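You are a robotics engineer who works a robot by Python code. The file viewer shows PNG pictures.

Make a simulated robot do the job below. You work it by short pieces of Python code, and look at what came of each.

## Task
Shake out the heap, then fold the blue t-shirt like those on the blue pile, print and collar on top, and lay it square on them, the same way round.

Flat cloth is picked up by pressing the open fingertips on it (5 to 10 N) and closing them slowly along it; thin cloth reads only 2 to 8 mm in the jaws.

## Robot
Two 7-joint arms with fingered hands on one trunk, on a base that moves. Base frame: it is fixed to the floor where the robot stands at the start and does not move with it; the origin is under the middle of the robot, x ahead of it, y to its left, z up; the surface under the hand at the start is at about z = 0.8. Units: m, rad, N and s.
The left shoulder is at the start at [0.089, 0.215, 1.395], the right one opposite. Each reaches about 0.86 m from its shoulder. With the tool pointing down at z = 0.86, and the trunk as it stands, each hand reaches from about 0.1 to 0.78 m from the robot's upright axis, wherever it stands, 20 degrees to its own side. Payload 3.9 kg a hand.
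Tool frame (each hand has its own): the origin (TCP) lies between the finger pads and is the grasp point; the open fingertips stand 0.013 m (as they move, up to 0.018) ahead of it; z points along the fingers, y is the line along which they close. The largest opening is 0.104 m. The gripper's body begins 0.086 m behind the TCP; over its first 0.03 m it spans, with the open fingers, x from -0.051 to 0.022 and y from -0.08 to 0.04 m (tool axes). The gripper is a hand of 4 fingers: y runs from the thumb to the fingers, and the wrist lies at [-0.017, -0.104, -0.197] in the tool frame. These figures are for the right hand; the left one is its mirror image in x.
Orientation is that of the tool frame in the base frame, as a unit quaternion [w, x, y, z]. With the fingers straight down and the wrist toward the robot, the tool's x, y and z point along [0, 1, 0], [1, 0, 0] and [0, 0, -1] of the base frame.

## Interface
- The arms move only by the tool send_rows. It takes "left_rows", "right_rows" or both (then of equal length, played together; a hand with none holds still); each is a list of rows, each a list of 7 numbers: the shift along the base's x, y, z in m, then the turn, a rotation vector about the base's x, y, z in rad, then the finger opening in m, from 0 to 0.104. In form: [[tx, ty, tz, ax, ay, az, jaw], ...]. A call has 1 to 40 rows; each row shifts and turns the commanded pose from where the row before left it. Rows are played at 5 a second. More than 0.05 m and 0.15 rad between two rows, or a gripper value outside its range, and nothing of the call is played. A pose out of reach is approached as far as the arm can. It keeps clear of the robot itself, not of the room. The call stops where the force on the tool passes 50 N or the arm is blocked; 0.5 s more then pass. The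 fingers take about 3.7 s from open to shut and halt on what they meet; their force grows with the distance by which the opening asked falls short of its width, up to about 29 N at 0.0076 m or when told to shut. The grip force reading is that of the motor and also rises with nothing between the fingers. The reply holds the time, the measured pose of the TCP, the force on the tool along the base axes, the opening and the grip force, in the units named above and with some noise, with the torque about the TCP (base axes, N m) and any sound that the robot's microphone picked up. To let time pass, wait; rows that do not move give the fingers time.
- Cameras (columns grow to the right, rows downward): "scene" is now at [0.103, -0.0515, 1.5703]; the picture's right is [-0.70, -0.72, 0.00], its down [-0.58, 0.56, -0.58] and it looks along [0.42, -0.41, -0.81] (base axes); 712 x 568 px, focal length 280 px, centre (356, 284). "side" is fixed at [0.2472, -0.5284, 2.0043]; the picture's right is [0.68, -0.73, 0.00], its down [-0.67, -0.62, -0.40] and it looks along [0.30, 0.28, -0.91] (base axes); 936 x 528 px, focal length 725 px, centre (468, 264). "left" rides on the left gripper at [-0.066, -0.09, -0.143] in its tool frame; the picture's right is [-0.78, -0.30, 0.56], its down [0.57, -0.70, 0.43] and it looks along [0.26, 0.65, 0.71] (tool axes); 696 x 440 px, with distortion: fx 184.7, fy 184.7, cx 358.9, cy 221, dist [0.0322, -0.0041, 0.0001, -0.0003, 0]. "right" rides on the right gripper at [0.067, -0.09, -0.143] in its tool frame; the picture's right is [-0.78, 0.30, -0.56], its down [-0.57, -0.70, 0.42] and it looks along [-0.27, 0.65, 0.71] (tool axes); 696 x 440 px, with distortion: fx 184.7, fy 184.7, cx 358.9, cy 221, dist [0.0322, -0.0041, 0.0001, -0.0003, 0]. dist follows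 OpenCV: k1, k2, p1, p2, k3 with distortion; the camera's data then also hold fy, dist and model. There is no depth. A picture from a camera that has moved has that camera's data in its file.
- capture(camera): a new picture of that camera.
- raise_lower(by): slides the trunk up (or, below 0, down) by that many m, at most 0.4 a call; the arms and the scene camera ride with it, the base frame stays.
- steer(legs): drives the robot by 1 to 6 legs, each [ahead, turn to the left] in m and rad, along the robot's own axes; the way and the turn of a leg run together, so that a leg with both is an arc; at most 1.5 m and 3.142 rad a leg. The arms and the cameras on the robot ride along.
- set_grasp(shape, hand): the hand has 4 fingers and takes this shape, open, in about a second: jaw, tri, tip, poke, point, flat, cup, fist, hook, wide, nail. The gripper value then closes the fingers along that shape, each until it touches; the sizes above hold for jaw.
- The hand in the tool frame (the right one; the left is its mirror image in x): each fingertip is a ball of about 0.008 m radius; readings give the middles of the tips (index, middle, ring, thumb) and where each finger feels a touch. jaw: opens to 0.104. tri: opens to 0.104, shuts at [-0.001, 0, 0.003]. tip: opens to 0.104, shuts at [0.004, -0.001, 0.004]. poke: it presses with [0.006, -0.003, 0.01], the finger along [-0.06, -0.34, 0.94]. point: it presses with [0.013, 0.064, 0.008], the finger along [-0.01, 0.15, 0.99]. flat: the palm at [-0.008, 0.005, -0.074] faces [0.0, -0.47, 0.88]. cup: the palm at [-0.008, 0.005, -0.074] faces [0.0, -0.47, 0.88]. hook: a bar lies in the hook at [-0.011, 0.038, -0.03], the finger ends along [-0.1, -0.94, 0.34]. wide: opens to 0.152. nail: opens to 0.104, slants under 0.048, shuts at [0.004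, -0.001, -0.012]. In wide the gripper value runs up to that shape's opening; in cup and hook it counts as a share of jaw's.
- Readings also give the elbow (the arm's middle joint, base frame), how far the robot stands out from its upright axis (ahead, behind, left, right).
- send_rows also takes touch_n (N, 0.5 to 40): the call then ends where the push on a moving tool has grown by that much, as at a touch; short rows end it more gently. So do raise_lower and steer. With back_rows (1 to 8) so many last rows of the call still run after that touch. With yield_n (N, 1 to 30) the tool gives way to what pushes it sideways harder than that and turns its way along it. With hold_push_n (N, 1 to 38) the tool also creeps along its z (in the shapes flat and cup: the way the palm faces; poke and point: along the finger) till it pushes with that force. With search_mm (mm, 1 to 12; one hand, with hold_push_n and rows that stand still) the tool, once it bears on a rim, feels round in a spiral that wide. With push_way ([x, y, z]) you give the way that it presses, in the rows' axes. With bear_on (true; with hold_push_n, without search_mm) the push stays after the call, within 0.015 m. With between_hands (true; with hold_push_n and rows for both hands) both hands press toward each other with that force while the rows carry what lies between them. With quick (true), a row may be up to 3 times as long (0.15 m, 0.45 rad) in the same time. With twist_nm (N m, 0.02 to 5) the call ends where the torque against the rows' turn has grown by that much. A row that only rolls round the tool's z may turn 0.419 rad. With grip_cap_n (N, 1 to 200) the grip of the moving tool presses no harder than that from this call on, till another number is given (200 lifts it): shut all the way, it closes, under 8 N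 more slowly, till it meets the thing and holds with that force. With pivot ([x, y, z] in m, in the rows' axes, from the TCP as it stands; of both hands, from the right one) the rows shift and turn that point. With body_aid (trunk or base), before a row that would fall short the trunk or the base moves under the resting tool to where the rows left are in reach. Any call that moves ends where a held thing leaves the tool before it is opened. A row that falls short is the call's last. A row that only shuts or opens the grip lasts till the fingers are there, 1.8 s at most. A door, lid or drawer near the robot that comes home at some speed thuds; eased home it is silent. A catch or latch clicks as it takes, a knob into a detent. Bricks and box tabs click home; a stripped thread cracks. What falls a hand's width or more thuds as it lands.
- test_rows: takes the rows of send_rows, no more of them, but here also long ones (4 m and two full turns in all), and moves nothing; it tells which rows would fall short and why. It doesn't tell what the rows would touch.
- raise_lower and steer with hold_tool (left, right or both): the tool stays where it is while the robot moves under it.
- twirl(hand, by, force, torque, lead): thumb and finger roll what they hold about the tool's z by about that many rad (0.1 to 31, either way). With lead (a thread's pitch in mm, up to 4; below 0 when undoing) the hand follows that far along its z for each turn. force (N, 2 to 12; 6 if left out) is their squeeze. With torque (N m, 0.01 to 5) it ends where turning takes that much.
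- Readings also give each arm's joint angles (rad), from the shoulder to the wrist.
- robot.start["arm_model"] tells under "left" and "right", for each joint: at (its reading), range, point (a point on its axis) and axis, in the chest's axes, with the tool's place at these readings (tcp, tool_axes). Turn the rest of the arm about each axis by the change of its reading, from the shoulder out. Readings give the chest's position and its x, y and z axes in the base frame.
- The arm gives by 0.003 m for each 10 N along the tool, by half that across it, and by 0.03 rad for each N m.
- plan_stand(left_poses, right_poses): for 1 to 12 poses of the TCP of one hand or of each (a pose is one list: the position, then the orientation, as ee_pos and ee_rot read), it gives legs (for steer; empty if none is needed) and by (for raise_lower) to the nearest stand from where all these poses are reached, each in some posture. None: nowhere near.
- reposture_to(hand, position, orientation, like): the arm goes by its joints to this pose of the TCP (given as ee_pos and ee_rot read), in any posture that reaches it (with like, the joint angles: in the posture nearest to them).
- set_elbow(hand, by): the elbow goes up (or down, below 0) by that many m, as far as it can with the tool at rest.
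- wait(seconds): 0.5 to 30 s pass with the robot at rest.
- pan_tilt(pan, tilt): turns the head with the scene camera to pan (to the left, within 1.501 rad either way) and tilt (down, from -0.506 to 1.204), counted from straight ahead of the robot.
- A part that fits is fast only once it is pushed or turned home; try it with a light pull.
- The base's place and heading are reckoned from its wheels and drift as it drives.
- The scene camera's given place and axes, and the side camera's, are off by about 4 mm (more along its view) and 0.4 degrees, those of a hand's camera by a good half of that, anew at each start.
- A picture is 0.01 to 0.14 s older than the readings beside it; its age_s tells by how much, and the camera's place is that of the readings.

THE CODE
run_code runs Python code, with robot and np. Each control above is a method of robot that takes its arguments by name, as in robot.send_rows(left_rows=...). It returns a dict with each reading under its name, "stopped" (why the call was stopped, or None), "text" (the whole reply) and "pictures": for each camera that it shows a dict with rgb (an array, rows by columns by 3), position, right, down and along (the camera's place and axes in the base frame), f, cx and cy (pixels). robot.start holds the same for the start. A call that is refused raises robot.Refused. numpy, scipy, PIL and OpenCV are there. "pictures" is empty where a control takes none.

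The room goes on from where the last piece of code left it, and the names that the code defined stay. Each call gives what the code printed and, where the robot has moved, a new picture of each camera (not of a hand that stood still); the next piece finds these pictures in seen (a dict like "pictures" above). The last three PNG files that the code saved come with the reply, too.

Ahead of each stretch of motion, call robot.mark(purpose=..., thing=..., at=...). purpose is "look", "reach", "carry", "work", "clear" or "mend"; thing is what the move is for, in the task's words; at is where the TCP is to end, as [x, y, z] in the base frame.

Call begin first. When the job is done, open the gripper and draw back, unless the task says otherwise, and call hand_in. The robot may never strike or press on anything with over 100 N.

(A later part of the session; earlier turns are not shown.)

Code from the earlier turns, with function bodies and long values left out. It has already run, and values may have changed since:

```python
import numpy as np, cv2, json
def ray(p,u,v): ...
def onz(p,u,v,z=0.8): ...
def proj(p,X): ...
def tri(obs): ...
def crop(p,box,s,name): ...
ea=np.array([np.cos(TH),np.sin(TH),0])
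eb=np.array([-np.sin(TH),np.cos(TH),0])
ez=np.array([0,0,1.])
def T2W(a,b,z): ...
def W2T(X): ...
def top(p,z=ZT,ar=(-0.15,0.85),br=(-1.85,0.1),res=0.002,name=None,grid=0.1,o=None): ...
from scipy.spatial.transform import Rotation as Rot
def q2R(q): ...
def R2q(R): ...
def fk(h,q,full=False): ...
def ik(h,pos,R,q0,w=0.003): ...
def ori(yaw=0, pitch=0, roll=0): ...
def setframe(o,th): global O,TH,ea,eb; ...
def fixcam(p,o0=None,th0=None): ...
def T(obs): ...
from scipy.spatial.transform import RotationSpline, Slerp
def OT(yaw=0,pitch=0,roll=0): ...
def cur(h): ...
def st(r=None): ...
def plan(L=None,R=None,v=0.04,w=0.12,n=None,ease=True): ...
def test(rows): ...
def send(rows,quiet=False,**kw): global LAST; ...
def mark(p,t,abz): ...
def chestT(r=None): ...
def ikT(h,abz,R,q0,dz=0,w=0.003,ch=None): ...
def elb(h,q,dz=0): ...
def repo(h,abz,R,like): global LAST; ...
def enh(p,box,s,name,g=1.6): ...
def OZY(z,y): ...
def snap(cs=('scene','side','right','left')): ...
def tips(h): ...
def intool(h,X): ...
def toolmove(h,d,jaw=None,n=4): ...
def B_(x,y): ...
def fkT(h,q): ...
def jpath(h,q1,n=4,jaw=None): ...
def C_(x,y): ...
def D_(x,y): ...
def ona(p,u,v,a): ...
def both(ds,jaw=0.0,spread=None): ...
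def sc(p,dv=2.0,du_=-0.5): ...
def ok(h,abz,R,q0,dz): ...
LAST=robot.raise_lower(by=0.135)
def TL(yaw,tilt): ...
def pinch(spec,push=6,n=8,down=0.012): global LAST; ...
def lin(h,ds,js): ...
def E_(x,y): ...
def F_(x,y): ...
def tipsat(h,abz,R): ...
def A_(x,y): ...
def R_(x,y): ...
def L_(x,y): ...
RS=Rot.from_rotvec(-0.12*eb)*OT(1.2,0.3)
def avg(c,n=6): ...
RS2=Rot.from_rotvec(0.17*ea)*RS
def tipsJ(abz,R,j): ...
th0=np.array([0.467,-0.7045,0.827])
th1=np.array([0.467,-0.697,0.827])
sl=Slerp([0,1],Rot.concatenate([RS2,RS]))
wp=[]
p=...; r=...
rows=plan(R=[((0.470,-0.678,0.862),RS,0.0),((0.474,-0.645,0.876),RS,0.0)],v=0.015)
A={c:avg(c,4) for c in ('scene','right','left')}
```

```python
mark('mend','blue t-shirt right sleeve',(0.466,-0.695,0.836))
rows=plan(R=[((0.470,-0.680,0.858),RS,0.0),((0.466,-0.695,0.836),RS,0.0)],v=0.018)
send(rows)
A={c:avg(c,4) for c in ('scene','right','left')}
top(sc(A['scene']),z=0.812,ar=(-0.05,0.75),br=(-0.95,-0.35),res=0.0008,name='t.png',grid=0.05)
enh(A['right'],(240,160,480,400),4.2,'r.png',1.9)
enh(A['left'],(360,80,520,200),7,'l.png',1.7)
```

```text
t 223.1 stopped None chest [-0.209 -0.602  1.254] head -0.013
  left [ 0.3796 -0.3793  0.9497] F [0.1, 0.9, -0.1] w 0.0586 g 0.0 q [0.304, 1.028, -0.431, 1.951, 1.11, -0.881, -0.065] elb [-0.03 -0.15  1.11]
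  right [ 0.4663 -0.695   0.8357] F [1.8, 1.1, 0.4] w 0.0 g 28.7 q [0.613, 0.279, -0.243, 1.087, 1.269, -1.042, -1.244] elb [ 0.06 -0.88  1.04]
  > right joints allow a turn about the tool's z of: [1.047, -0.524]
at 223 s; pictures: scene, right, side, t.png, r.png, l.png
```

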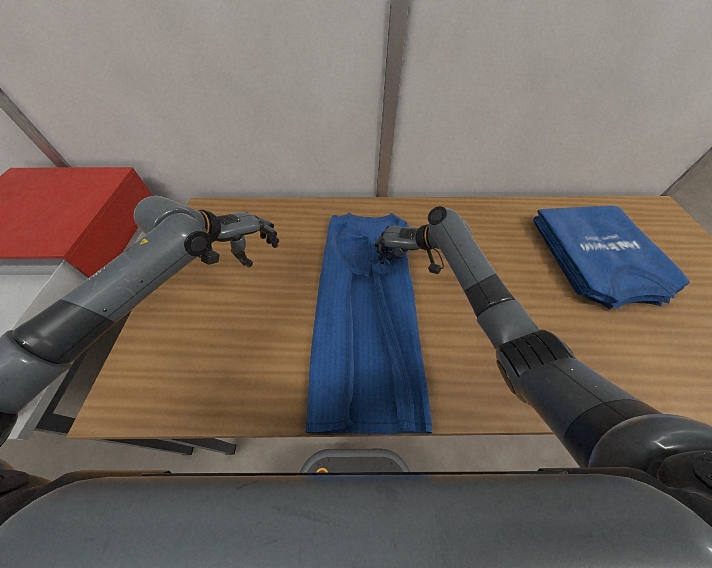

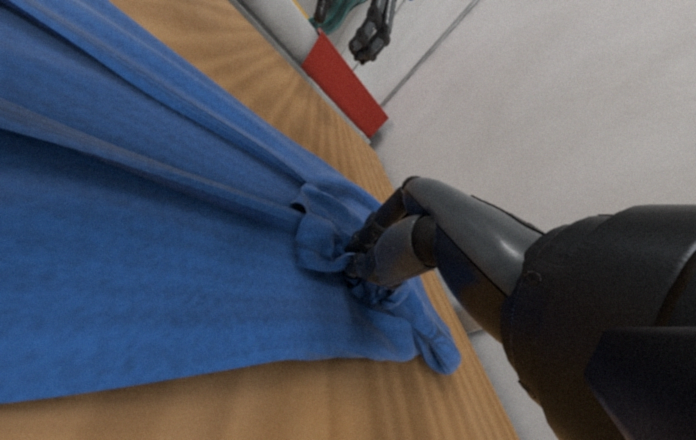

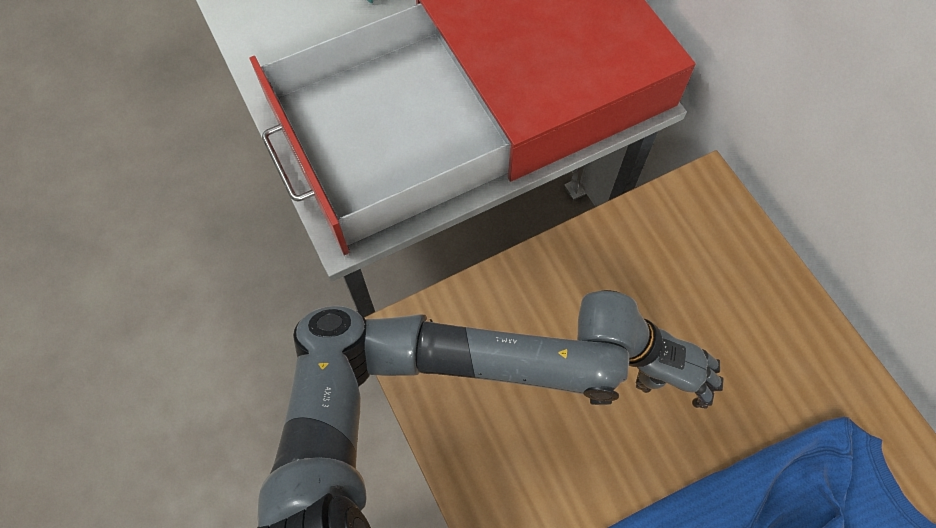

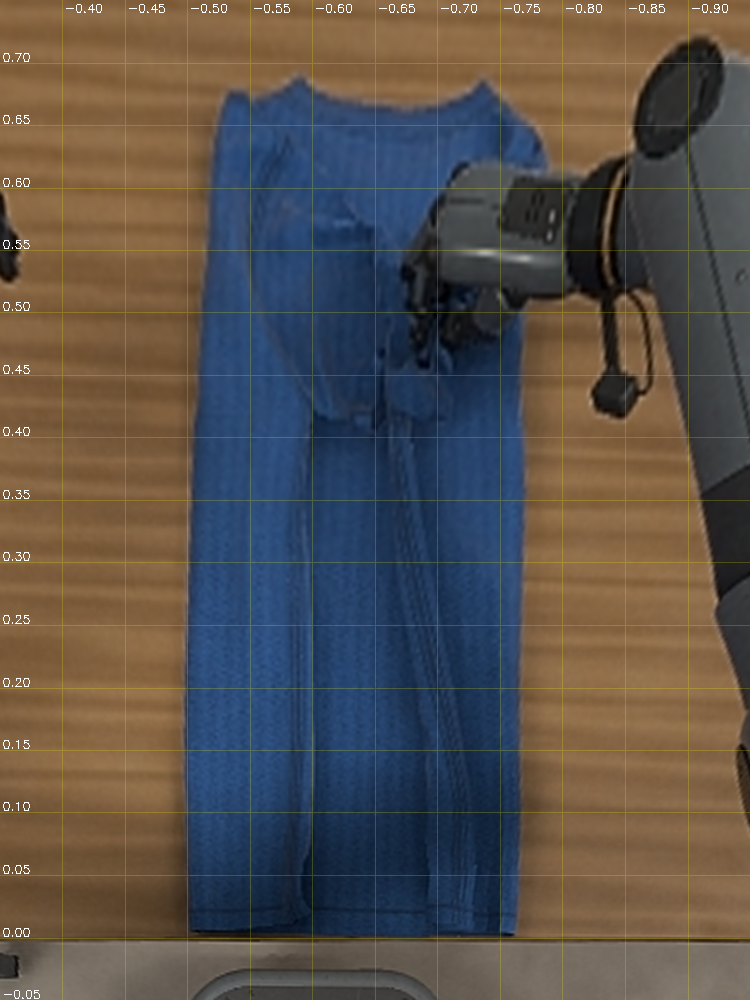

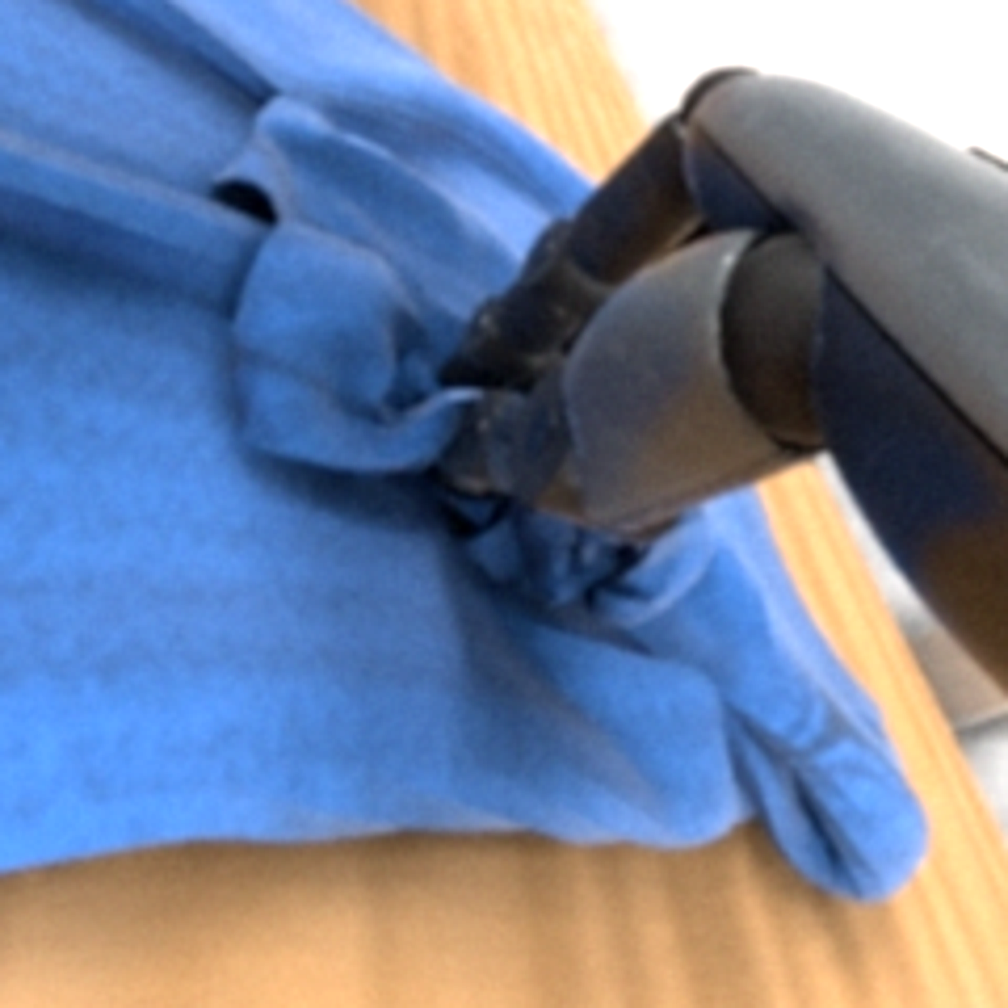

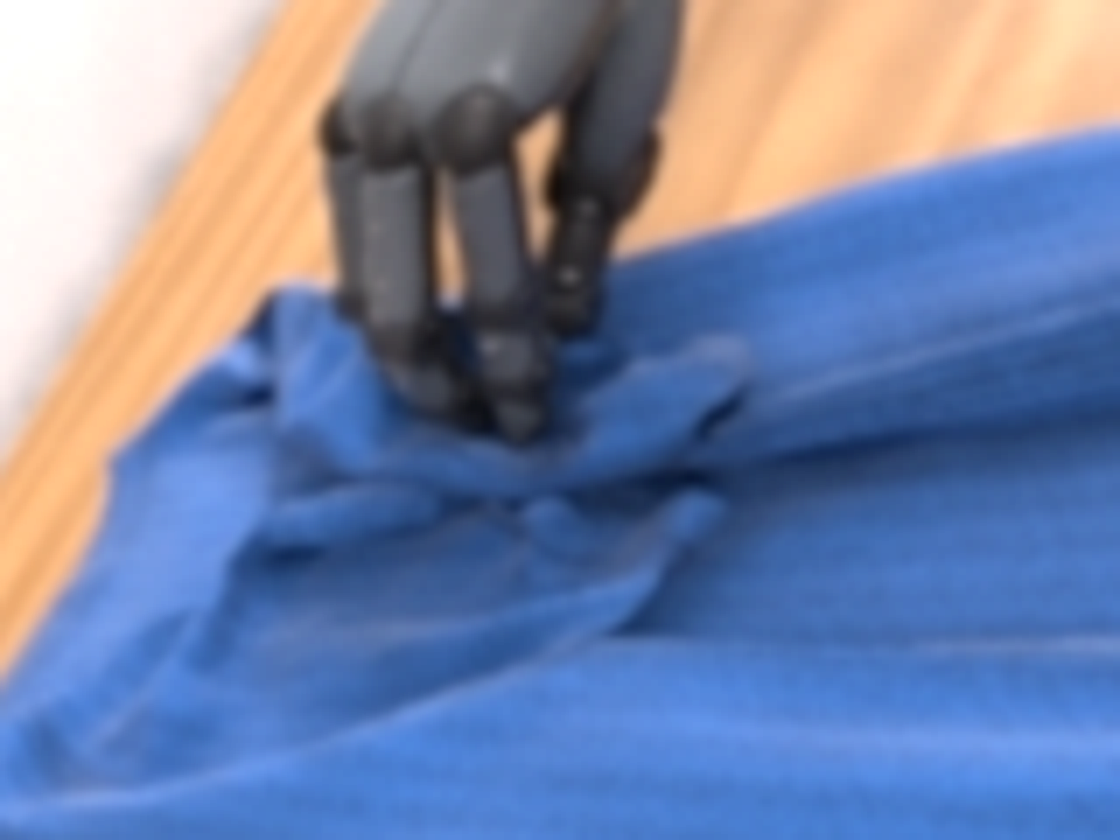

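```python
rows=plan(R=[((0.468,-0.684,0.840),RS,0.02),((0.472,-0.655,0.852),RS2,0.045),((0.478,-0.60,0.862),RS2,0.05),((0.47,-0.60,0.90),RS,0.05),((0.455,-0.70,0.93),RS,0.05)],v=0.02,w=0.08)
test(rows);send(rows)
A={c:avg(c,4) for c in ('scene','right','left')}
enh(A['scene'],(310,190,450,320),8,'s.png',1.8)
enh(A['right'],(220,180,460,420),4.2,'r.png',1.7)
enh(A['left'],(360,80,520,200),7,'l.png',1.7)
```

```text
test 15 every row is in reach
right fingertips at the last pose, as now bent (base frame): [[0.629, -0.884, 0.927], [0.642, -0.896, 0.928], [0.652, -0.911, 0.933], [0.626, -0.9, 0.923]]
t 226.6 stopped None chest [-0.209 -0.602  1.253] head -0.013
  left [ 0.3797 -0.3797  0.9497] F [0.1, 0.7, -0.2] w 0.0586 g 0.1 q [0.304, 1.028, -0.431, 1.953, 1.112, -0.883, -0.063] elb [-0.03 -0.15  1.11]
  right [ 0.4553 -0.7005  0.9304] F [1.6, 0.6, -0.3] w 0.0481 g 0.0 q [0.586, 0.476, -0.346, 1.435, 1.319, -1.065, -0.932] elb [ 0.05 -0.93  1.06]
  > right joints allow a turn about the tool's z of: [1.745, -1.222]
at 227 s; pictures: scene, right, side, s.png, r.png, l.png
```

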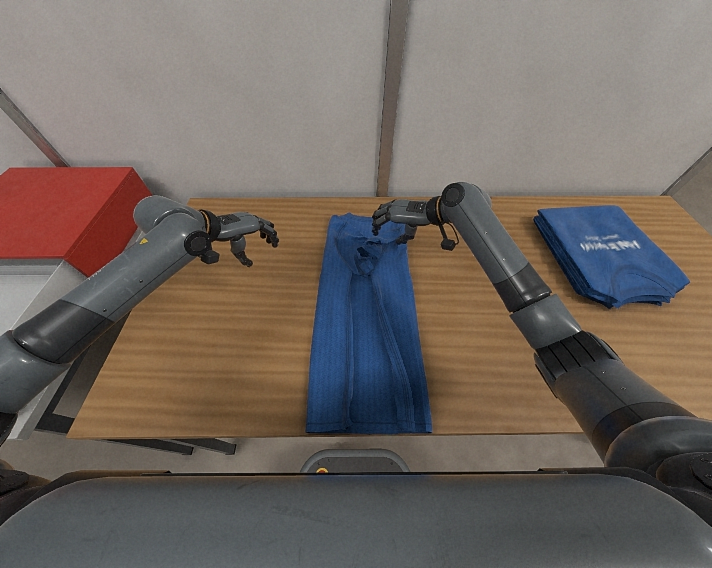

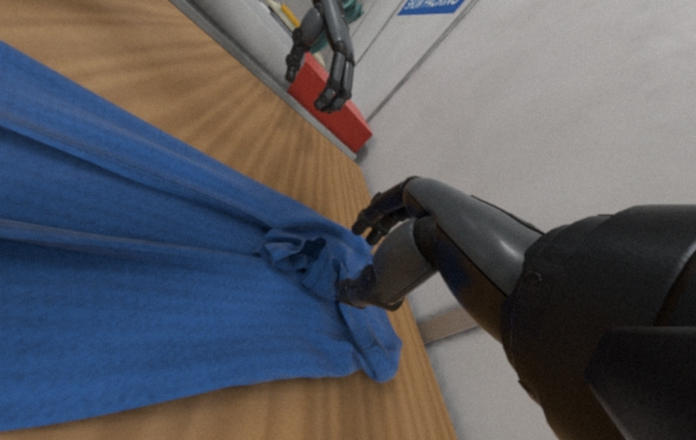

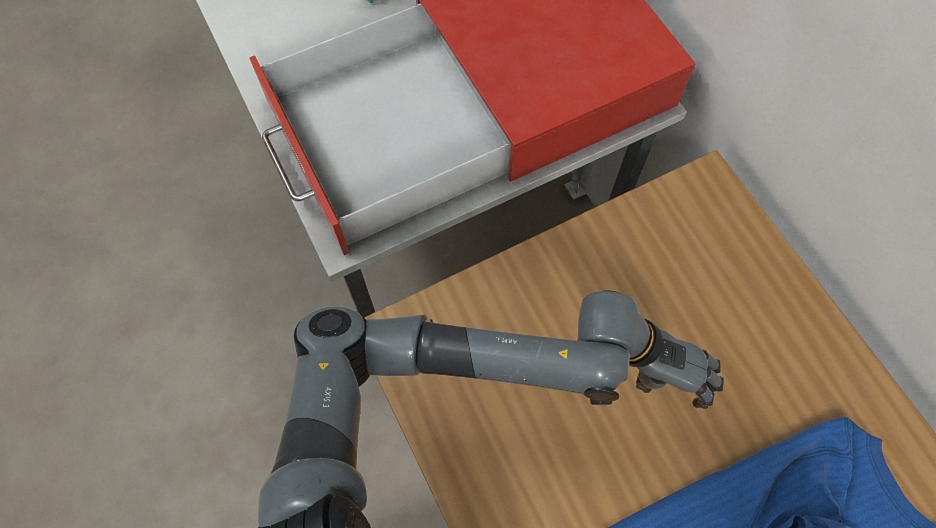

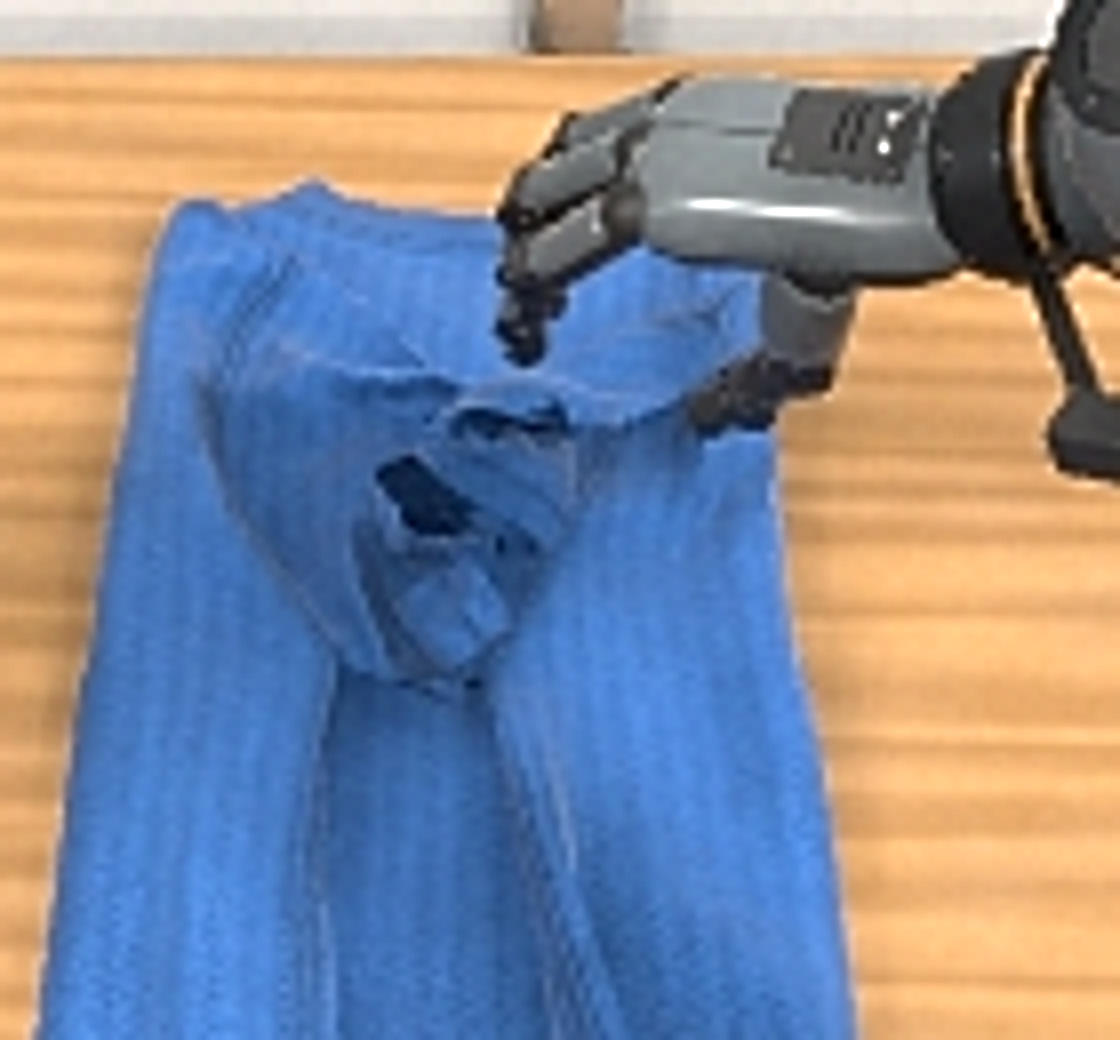

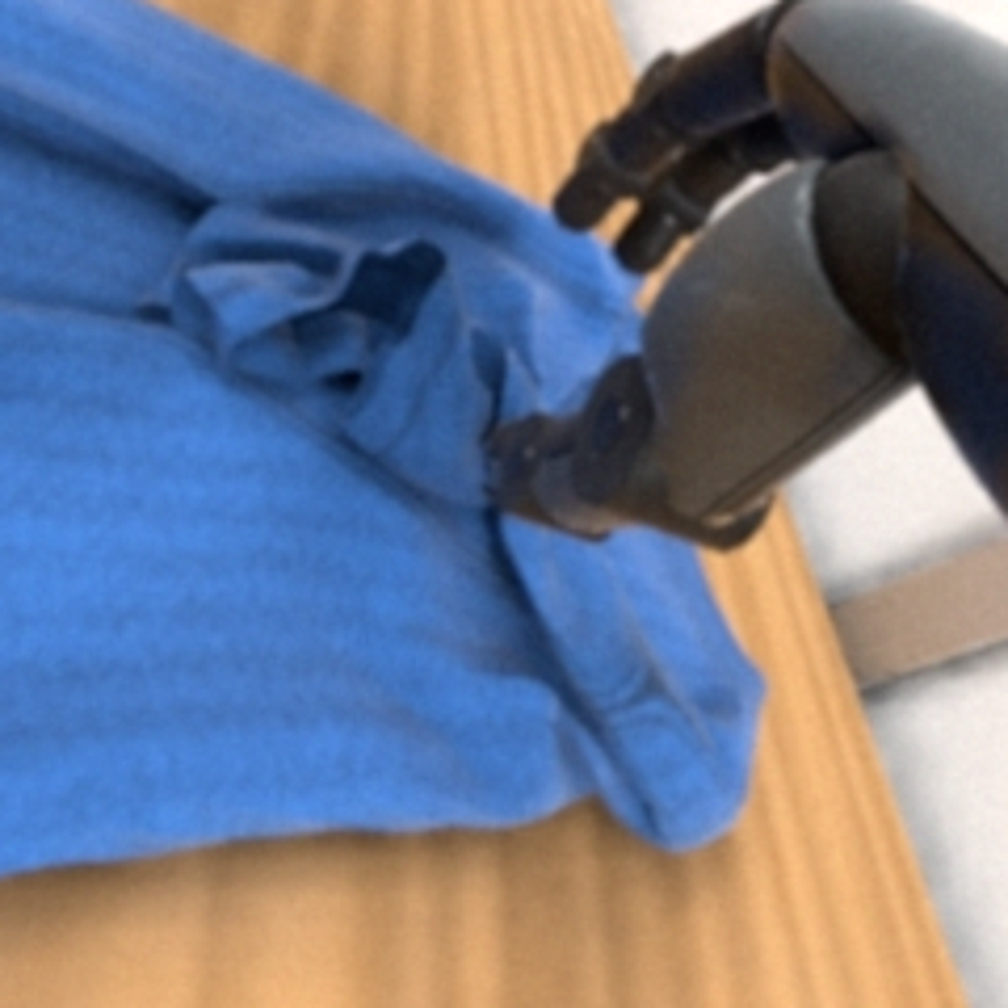

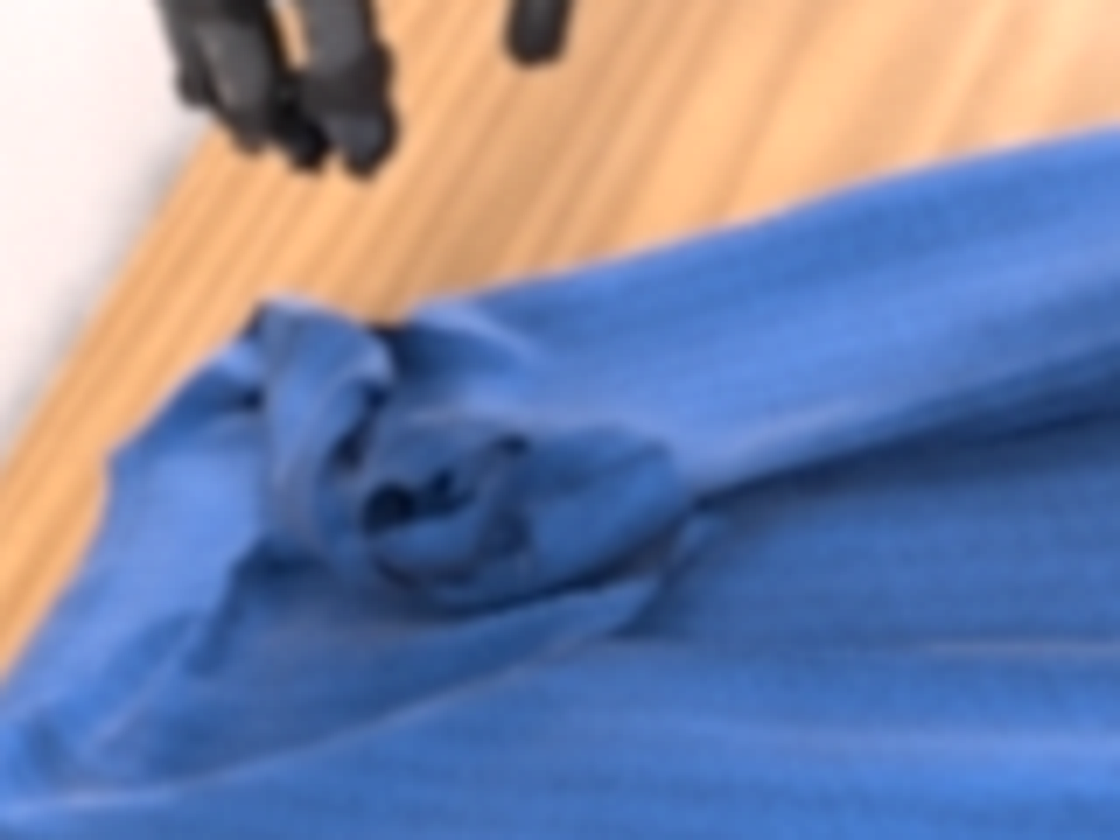

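```python
s=sc(A['scene']);r=A['right'];l=A['left']
for nm,o in [('rimL',[(s,357.3,248.8),(r,305.7,240.7)]),('rimF',[(s,361.9,246.5),(r,322.4,237.1)]),('bandcorner',[(s,310+440/8,190+670/8),(r,220+190/4.2,180+270/4.2)]),('arch',[(s,310+510/8,190+385/8),(r,220+510/4.2,180+380/4.2)])]:
    X,e=tri(o);print(nm,np.round(W2T(X),3),e,(proj(l,X)[0]-[360,80])*7)
top(s,z=0.815,ar=(0.3,0.75),br=(-0.9,-0.42),res=0.00045,name='t.png',grid=0.05)
sd=fixcam(avg('side',3));enh(sd,(700,400,936,528),4.5,'sd.png',1.6)
enh(A['right'],(250,210,370,330),8.5,'r.png',1.9)
```

```text
rimL [ 0.464 -0.617  0.851] [array([0.8, 3.7]), array([ 7.5, -2. ])] [392.83715596 552.7357828 ]
rimF [ 0.465 -0.628  0.873] [array([0. , 0.5]), array([ 1.1, -0.2])] [372.01015789 466.55637125]
bandcorner [ 0.407 -0.636  0.827] [array([-0.2, -0.5]), array([-1.4,  0.4])] [651.18128963 535.9469009 ]
arch [ 0.506 -0.664  0.863] [array([-0.,  1.]), array([ 2. , -0.3])] [313.6958647  427.95823739]
at 227 s; pictures: t.png, sd.png, r.png
```

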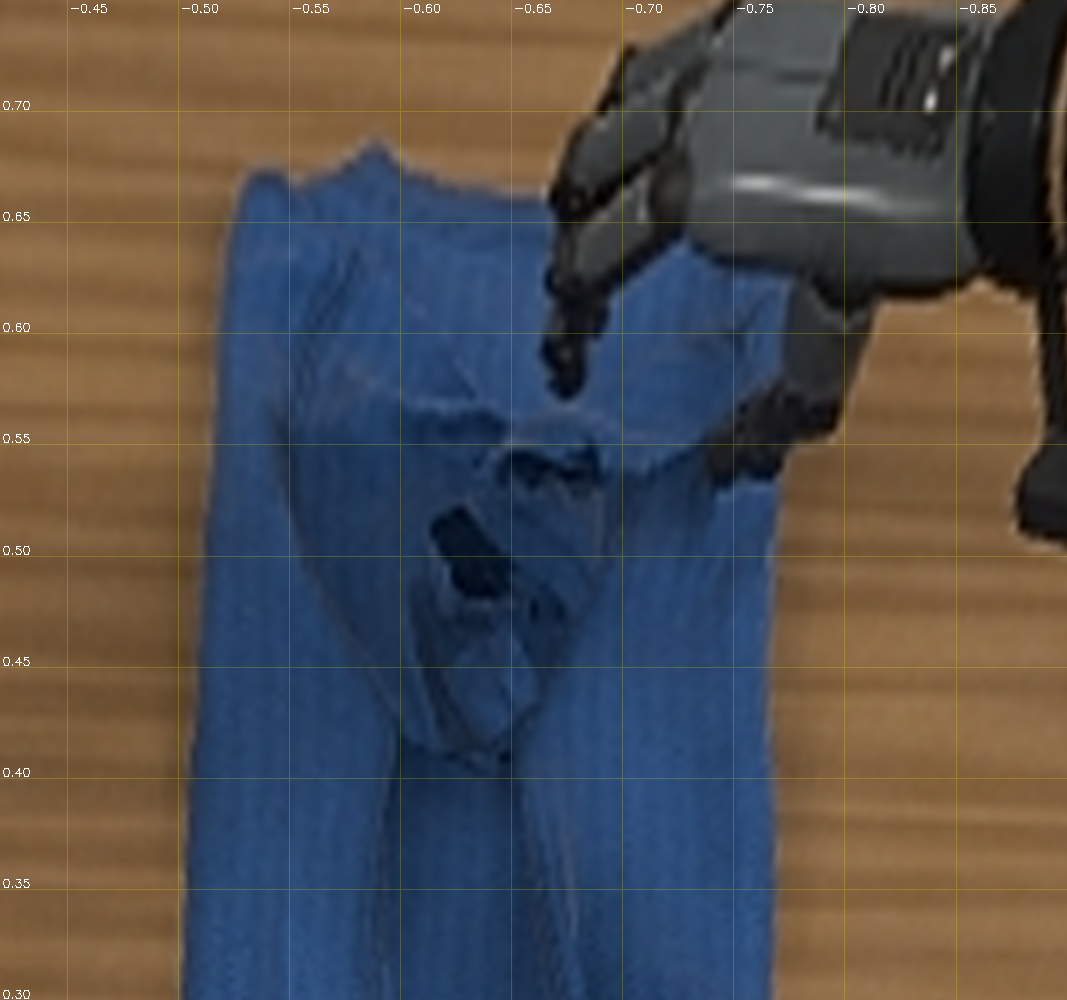

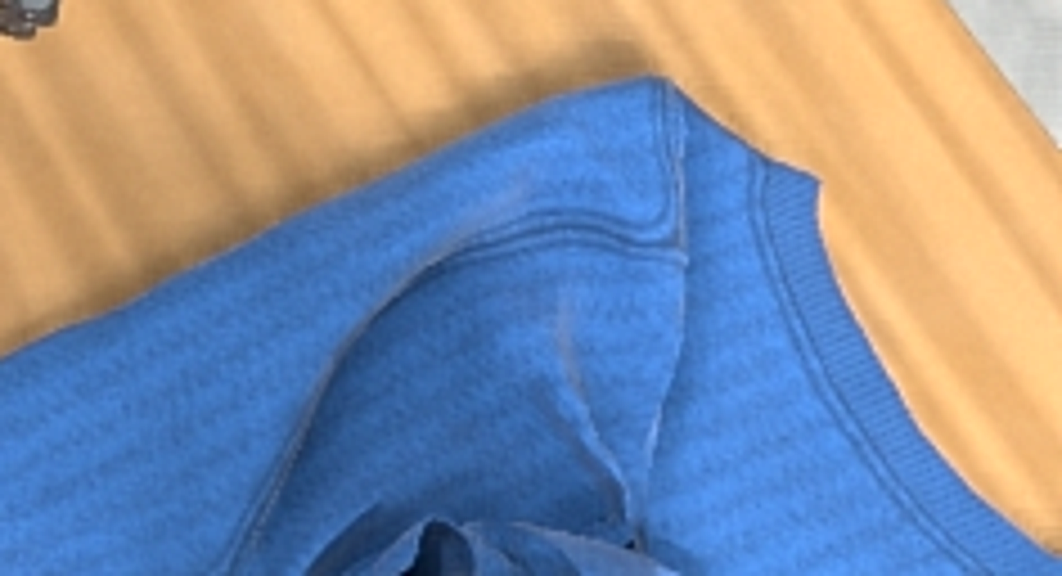

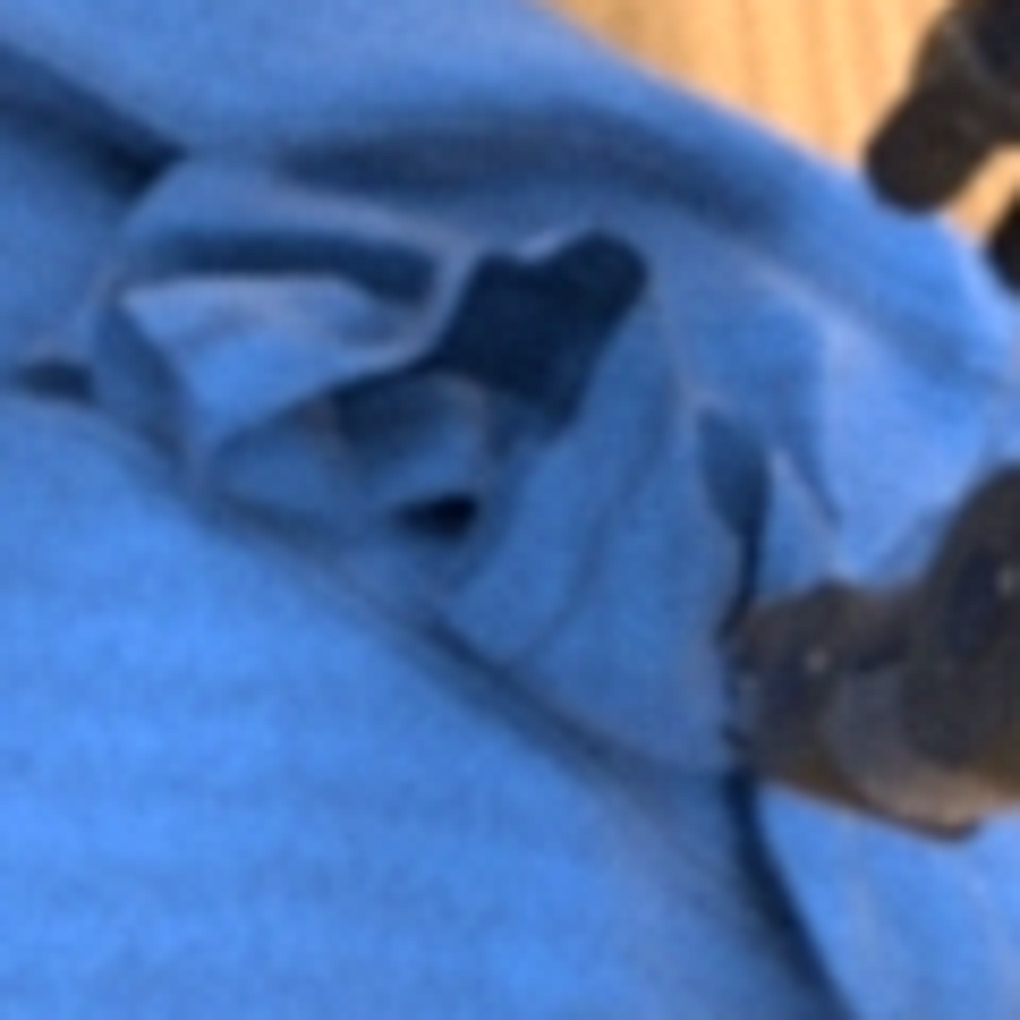

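```python
LS=OT(-0.95,0.5)
print(np.round(LS.as_matrix().T@np.c_[ea,eb,ez],3))
gL=np.array([0.474,-0.626,0.856]);zt=LS.as_matrix()[:,2]@np.c_[ea,eb,ez]
pre=gL-0.05*zt
mark('mend','blue t-shirt right sleeve',gL)
rows=plan(L=[((0.43,-0.55,0.925),LS,0.05),(pre,LS,0.05)],R=[((0.41,-0.80,0.95),None,0.05),((0.38,-0.84,0.955),OT(0.7,0.2),0.05)],v=0.04)
t=test(rows)
if 'every row' in t:
    send(rows)
    A={c:avg(c,4) for c in ('scene','right','left')}
    enh(A['scene'],(300,190,440,320),8,'s.png',1.8)
    enh(A['left'],(230,170,470,410),4.2,'l.png',1.7)
    enh(A['right'],(200,100,440,340),4.2,'r.png',1.7)
```

```text
[[ 0.813  0.582 -0.   ]
 [ 0.51  -0.714  0.479]
 [ 0.279 -0.39  -0.878]]
test 11 every row is in reach
left fingertips at the last pose, as now bent (base frame): [[0.665, -0.842, 0.914], [0.686, -0.836, 0.914], [0.706, -0.828, 0.918], [0.657, -0.775, 0.879]]
right fingertips at the last pose, as now bent (base frame): [[0.54, -0.979, 0.957], [0.547, -0.999, 0.957], [0.555, -1.018, 0.962], [0.484, -1.012, 0.946]]
t 229.4 stopped None chest [-0.209 -0.602  1.253] head -0.013
  left [ 0.4604 -0.607   0.9002] F [0.0, 0.7, 0.1] w 0.0502 g 0.1 q [0.602, 0.506, -0.7, 1.463, 1.204, -0.525, -0.478] elb [ 0.06 -0.28  1.06]
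  right [ 0.3795 -0.8398  0.955 ] F [1.2, 0.6, -0.2] w 0.0481 g 0.0 q [0.218, 0.716, -0.169, 1.922, 1.025, -1.105, -0.286] elb [-0.05 -1.01  1.04]
  > left joints allow a turn about the tool's z of: [1.396, -0.873]
  > right joints allow a turn about the tool's z of: [2.443, -3.142]
at 229 s; pictures: scene, right, left, side, s.png, l.png, r.png
```

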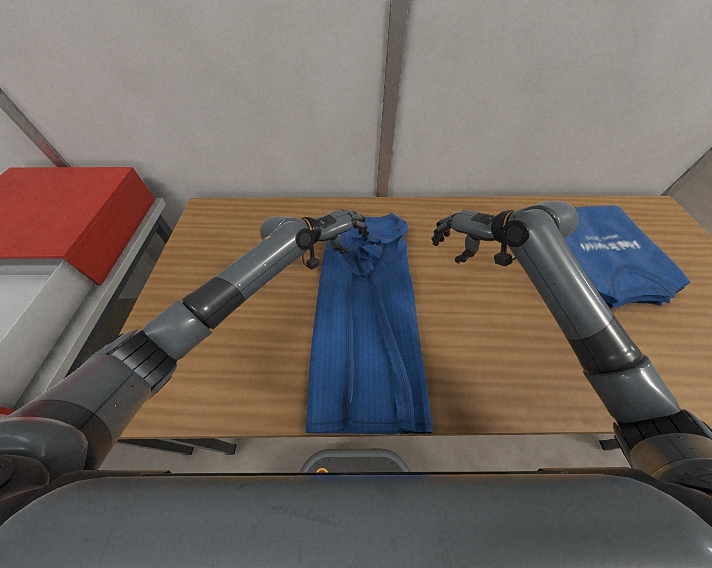

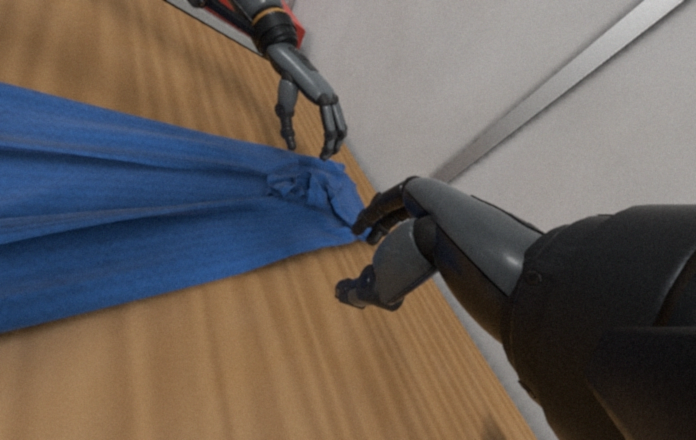

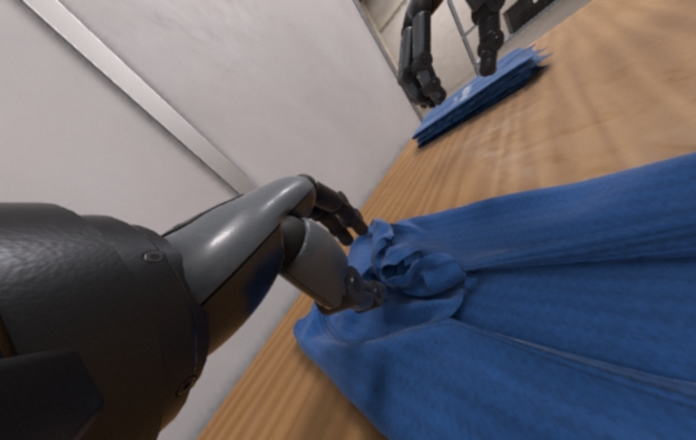

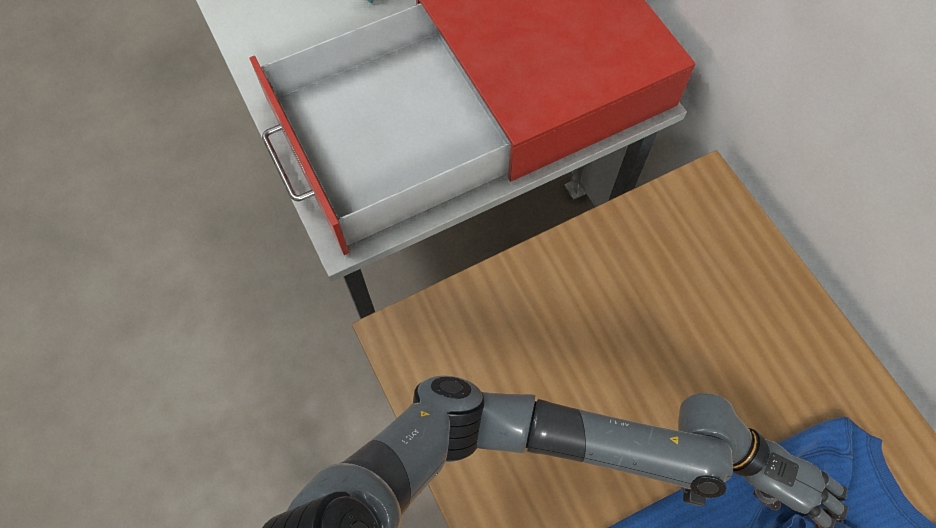

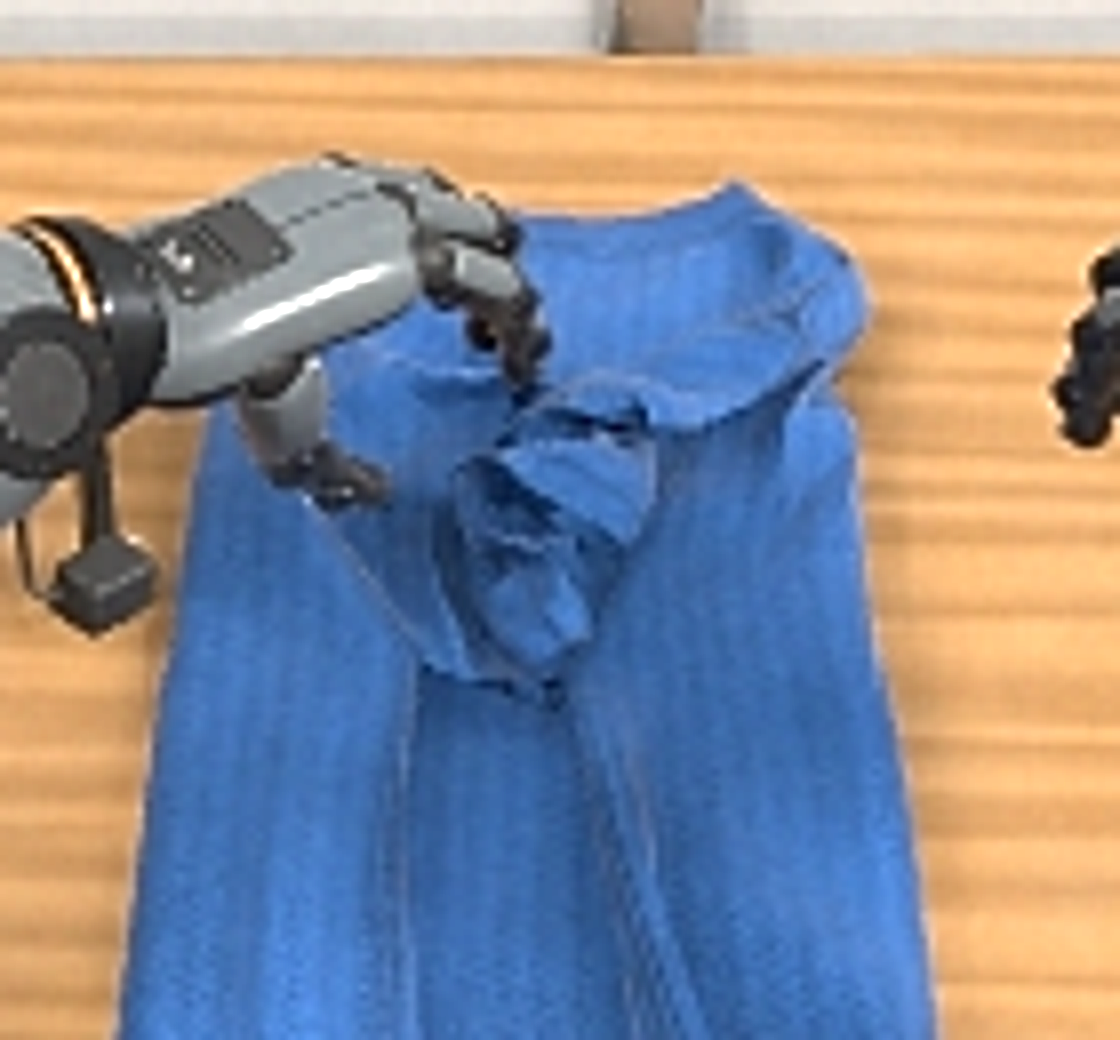

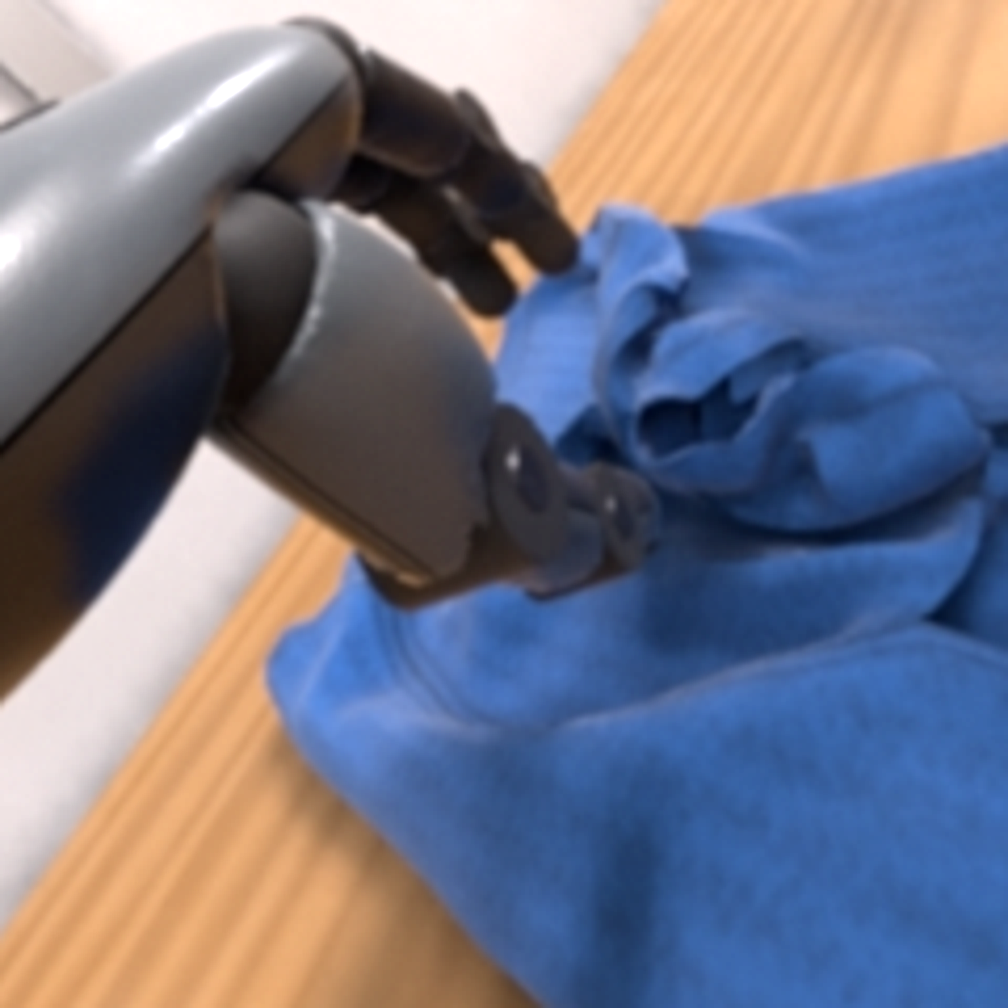

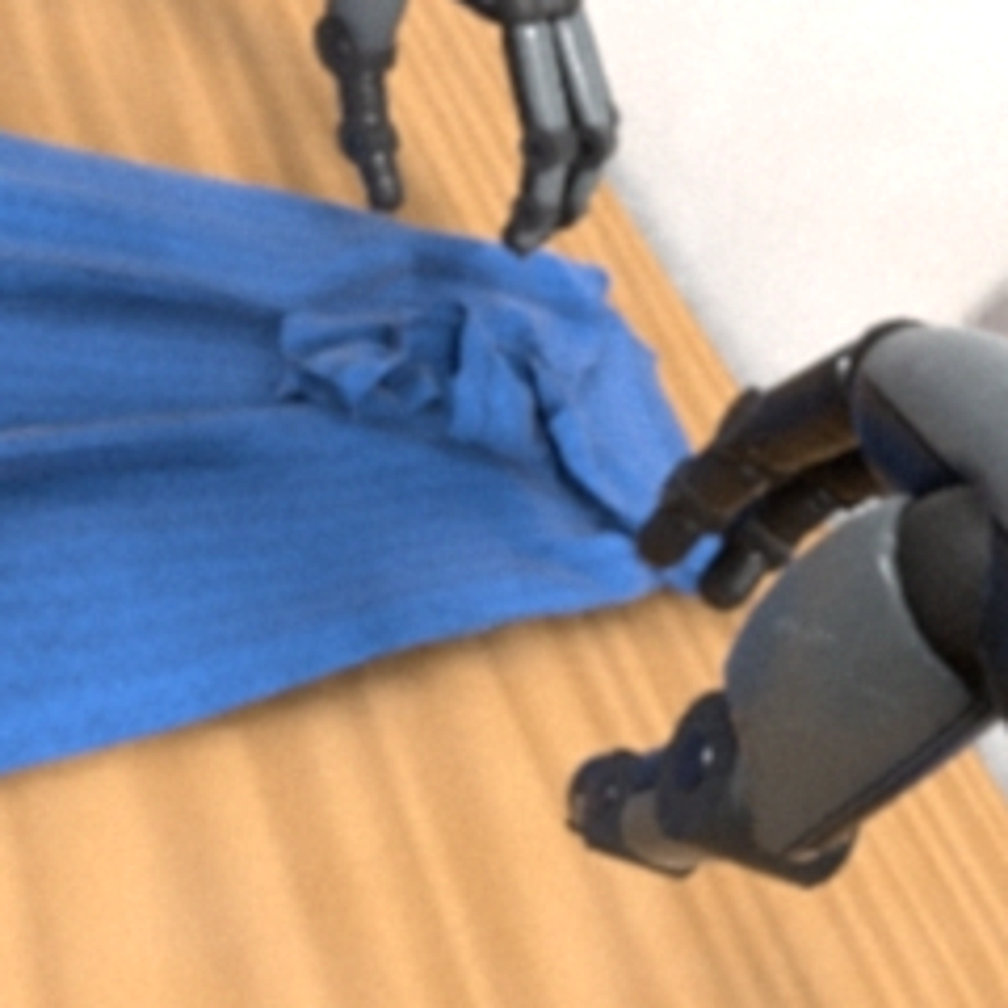

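```python
s=sc(A['scene']);r=A['right'];l=A['left']
print(T([(l,384.5,266.0),(r,310,172.1),(s,361.3,247.5)]))
print(T([(l,384.5,266.0),(r,310,172.1)]))
print('rim left',T([(l,230+655/4.2,170+465/4.2),(s,300+460/8,190+480/8)]))
print('rim right',T([(l,230+800/4.2,170+345/4.2),(r,200+455/4.2,100+435/4.2),(s,300+625/8,190+545/8)]))
print(np.round([W2T(t) for t in tips('left')],4)); print(proj(l,tips('left')),proj(r,tips('left')))
print(tipsat('left',gL,LS))
```

```text
(array([ 0.472, -0.628,  0.864]), [array([-2. ,  0.1]), array([-1.1,  0.2]), array([ 0.5, -0. ])])
(array([ 0.472, -0.629,  0.864]), [array([-1.7, -0.7]), array([-0.9,  0.5])])
rim left (array([ 0.47 , -0.616,  0.854]), [array([-1. , -0.2]), array([0.1, 0.4])])
rim right (array([ 0.462, -0.678,  0.828]), [array([-2.2, -0.1]), array([-1.6,  0.3]), array([ 0.5, -0. ])])
[[ 0.4689 -0.6364  0.9121]
 [ 0.4878 -0.6261  0.9128]
 [ 0.5036 -0.6118  0.9161]
 [ 0.4441 -0.584   0.8817]]
[[361.05447216 230.90002765]
 [345.63495906 240.06838818]
 [329.27077413 249.33354938]
 [374.13651273 293.25703945]] [[321.34034622 156.54837678]
 [327.20746058 154.02672977]
 [331.16580628 148.95008423]
 [290.91092789 145.99302894]]
[[ 0.4825 -0.6555  0.8679]
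 [ 0.5014 -0.6451  0.8687]
 [ 0.5171 -0.6308  0.8722]
 [ 0.4578 -0.603   0.8374]]
at 229 s; pictures: none, as the robot has not moved
```

```python
gL=np.array([0.479,-0.628,0.853])
rows=plan(L=[(gL,LS,0.048)],v=0.015)
rows['left_rows']+=[[0,0,0,0,0,0,j] for j in (0.036,0.024,0.012,0.0,0.0,0.0)]
send(rows,quiet=True);print(LAST['left_gripper_width'],LAST['left_fingertips'])
send(plan(L=[((0.488,-0.606,0.856),LS,0.0)],v=0.01))
A={c:avg(c,4) for c in ('scene','right','left')}
enh(A['scene'],(300,190,440,320),8,'s.png',1.8)
enh(A['left'],(260,170,500,410),4.2,'l.png',1.7)
enh(A['right'],(230,120,390,280),6.3,'r.png',1.7)
```

```text
0.0038 [[-0.0069, 0.0075, 0.003], [0.0113, 0.0062, 0.0024], [0.0297, 0.0046, 0.0012], [0.0005, 0.0039, -0.003]]
t 234.2 stopped stopped in row 4 (left hand): the held thing left the tool; the commanded pose is now the measured one chest [-0.209 -0.602  1.253] head -0.013
  left [ 0.4867 -0.608   0.8557] F [0.0, 0.6, 0.0] w 0.0 g 28.7 q [0.681, 0.405, -0.696, 1.19, 1.426, -0.494, -0.778] elb [ 0.08 -0.31  1.06]
  right [ 0.3795 -0.8399  0.9552] F [1.2, 0.5, -0.3] w 0.0481 g 0.1 q [0.218, 0.716, -0.169, 1.922, 1.025, -1.105, -0.286] elb [-0.05 -1.01  1.04]
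  > left joints allow a turn about the tool's z of: [0.698, 0.0]
  > stopped in row 4 (left hand): the held thing left the tool; the commanded pose is now the measured one
at 234 s; pictures: scene, left, side, s.png, l.png, r.png
```

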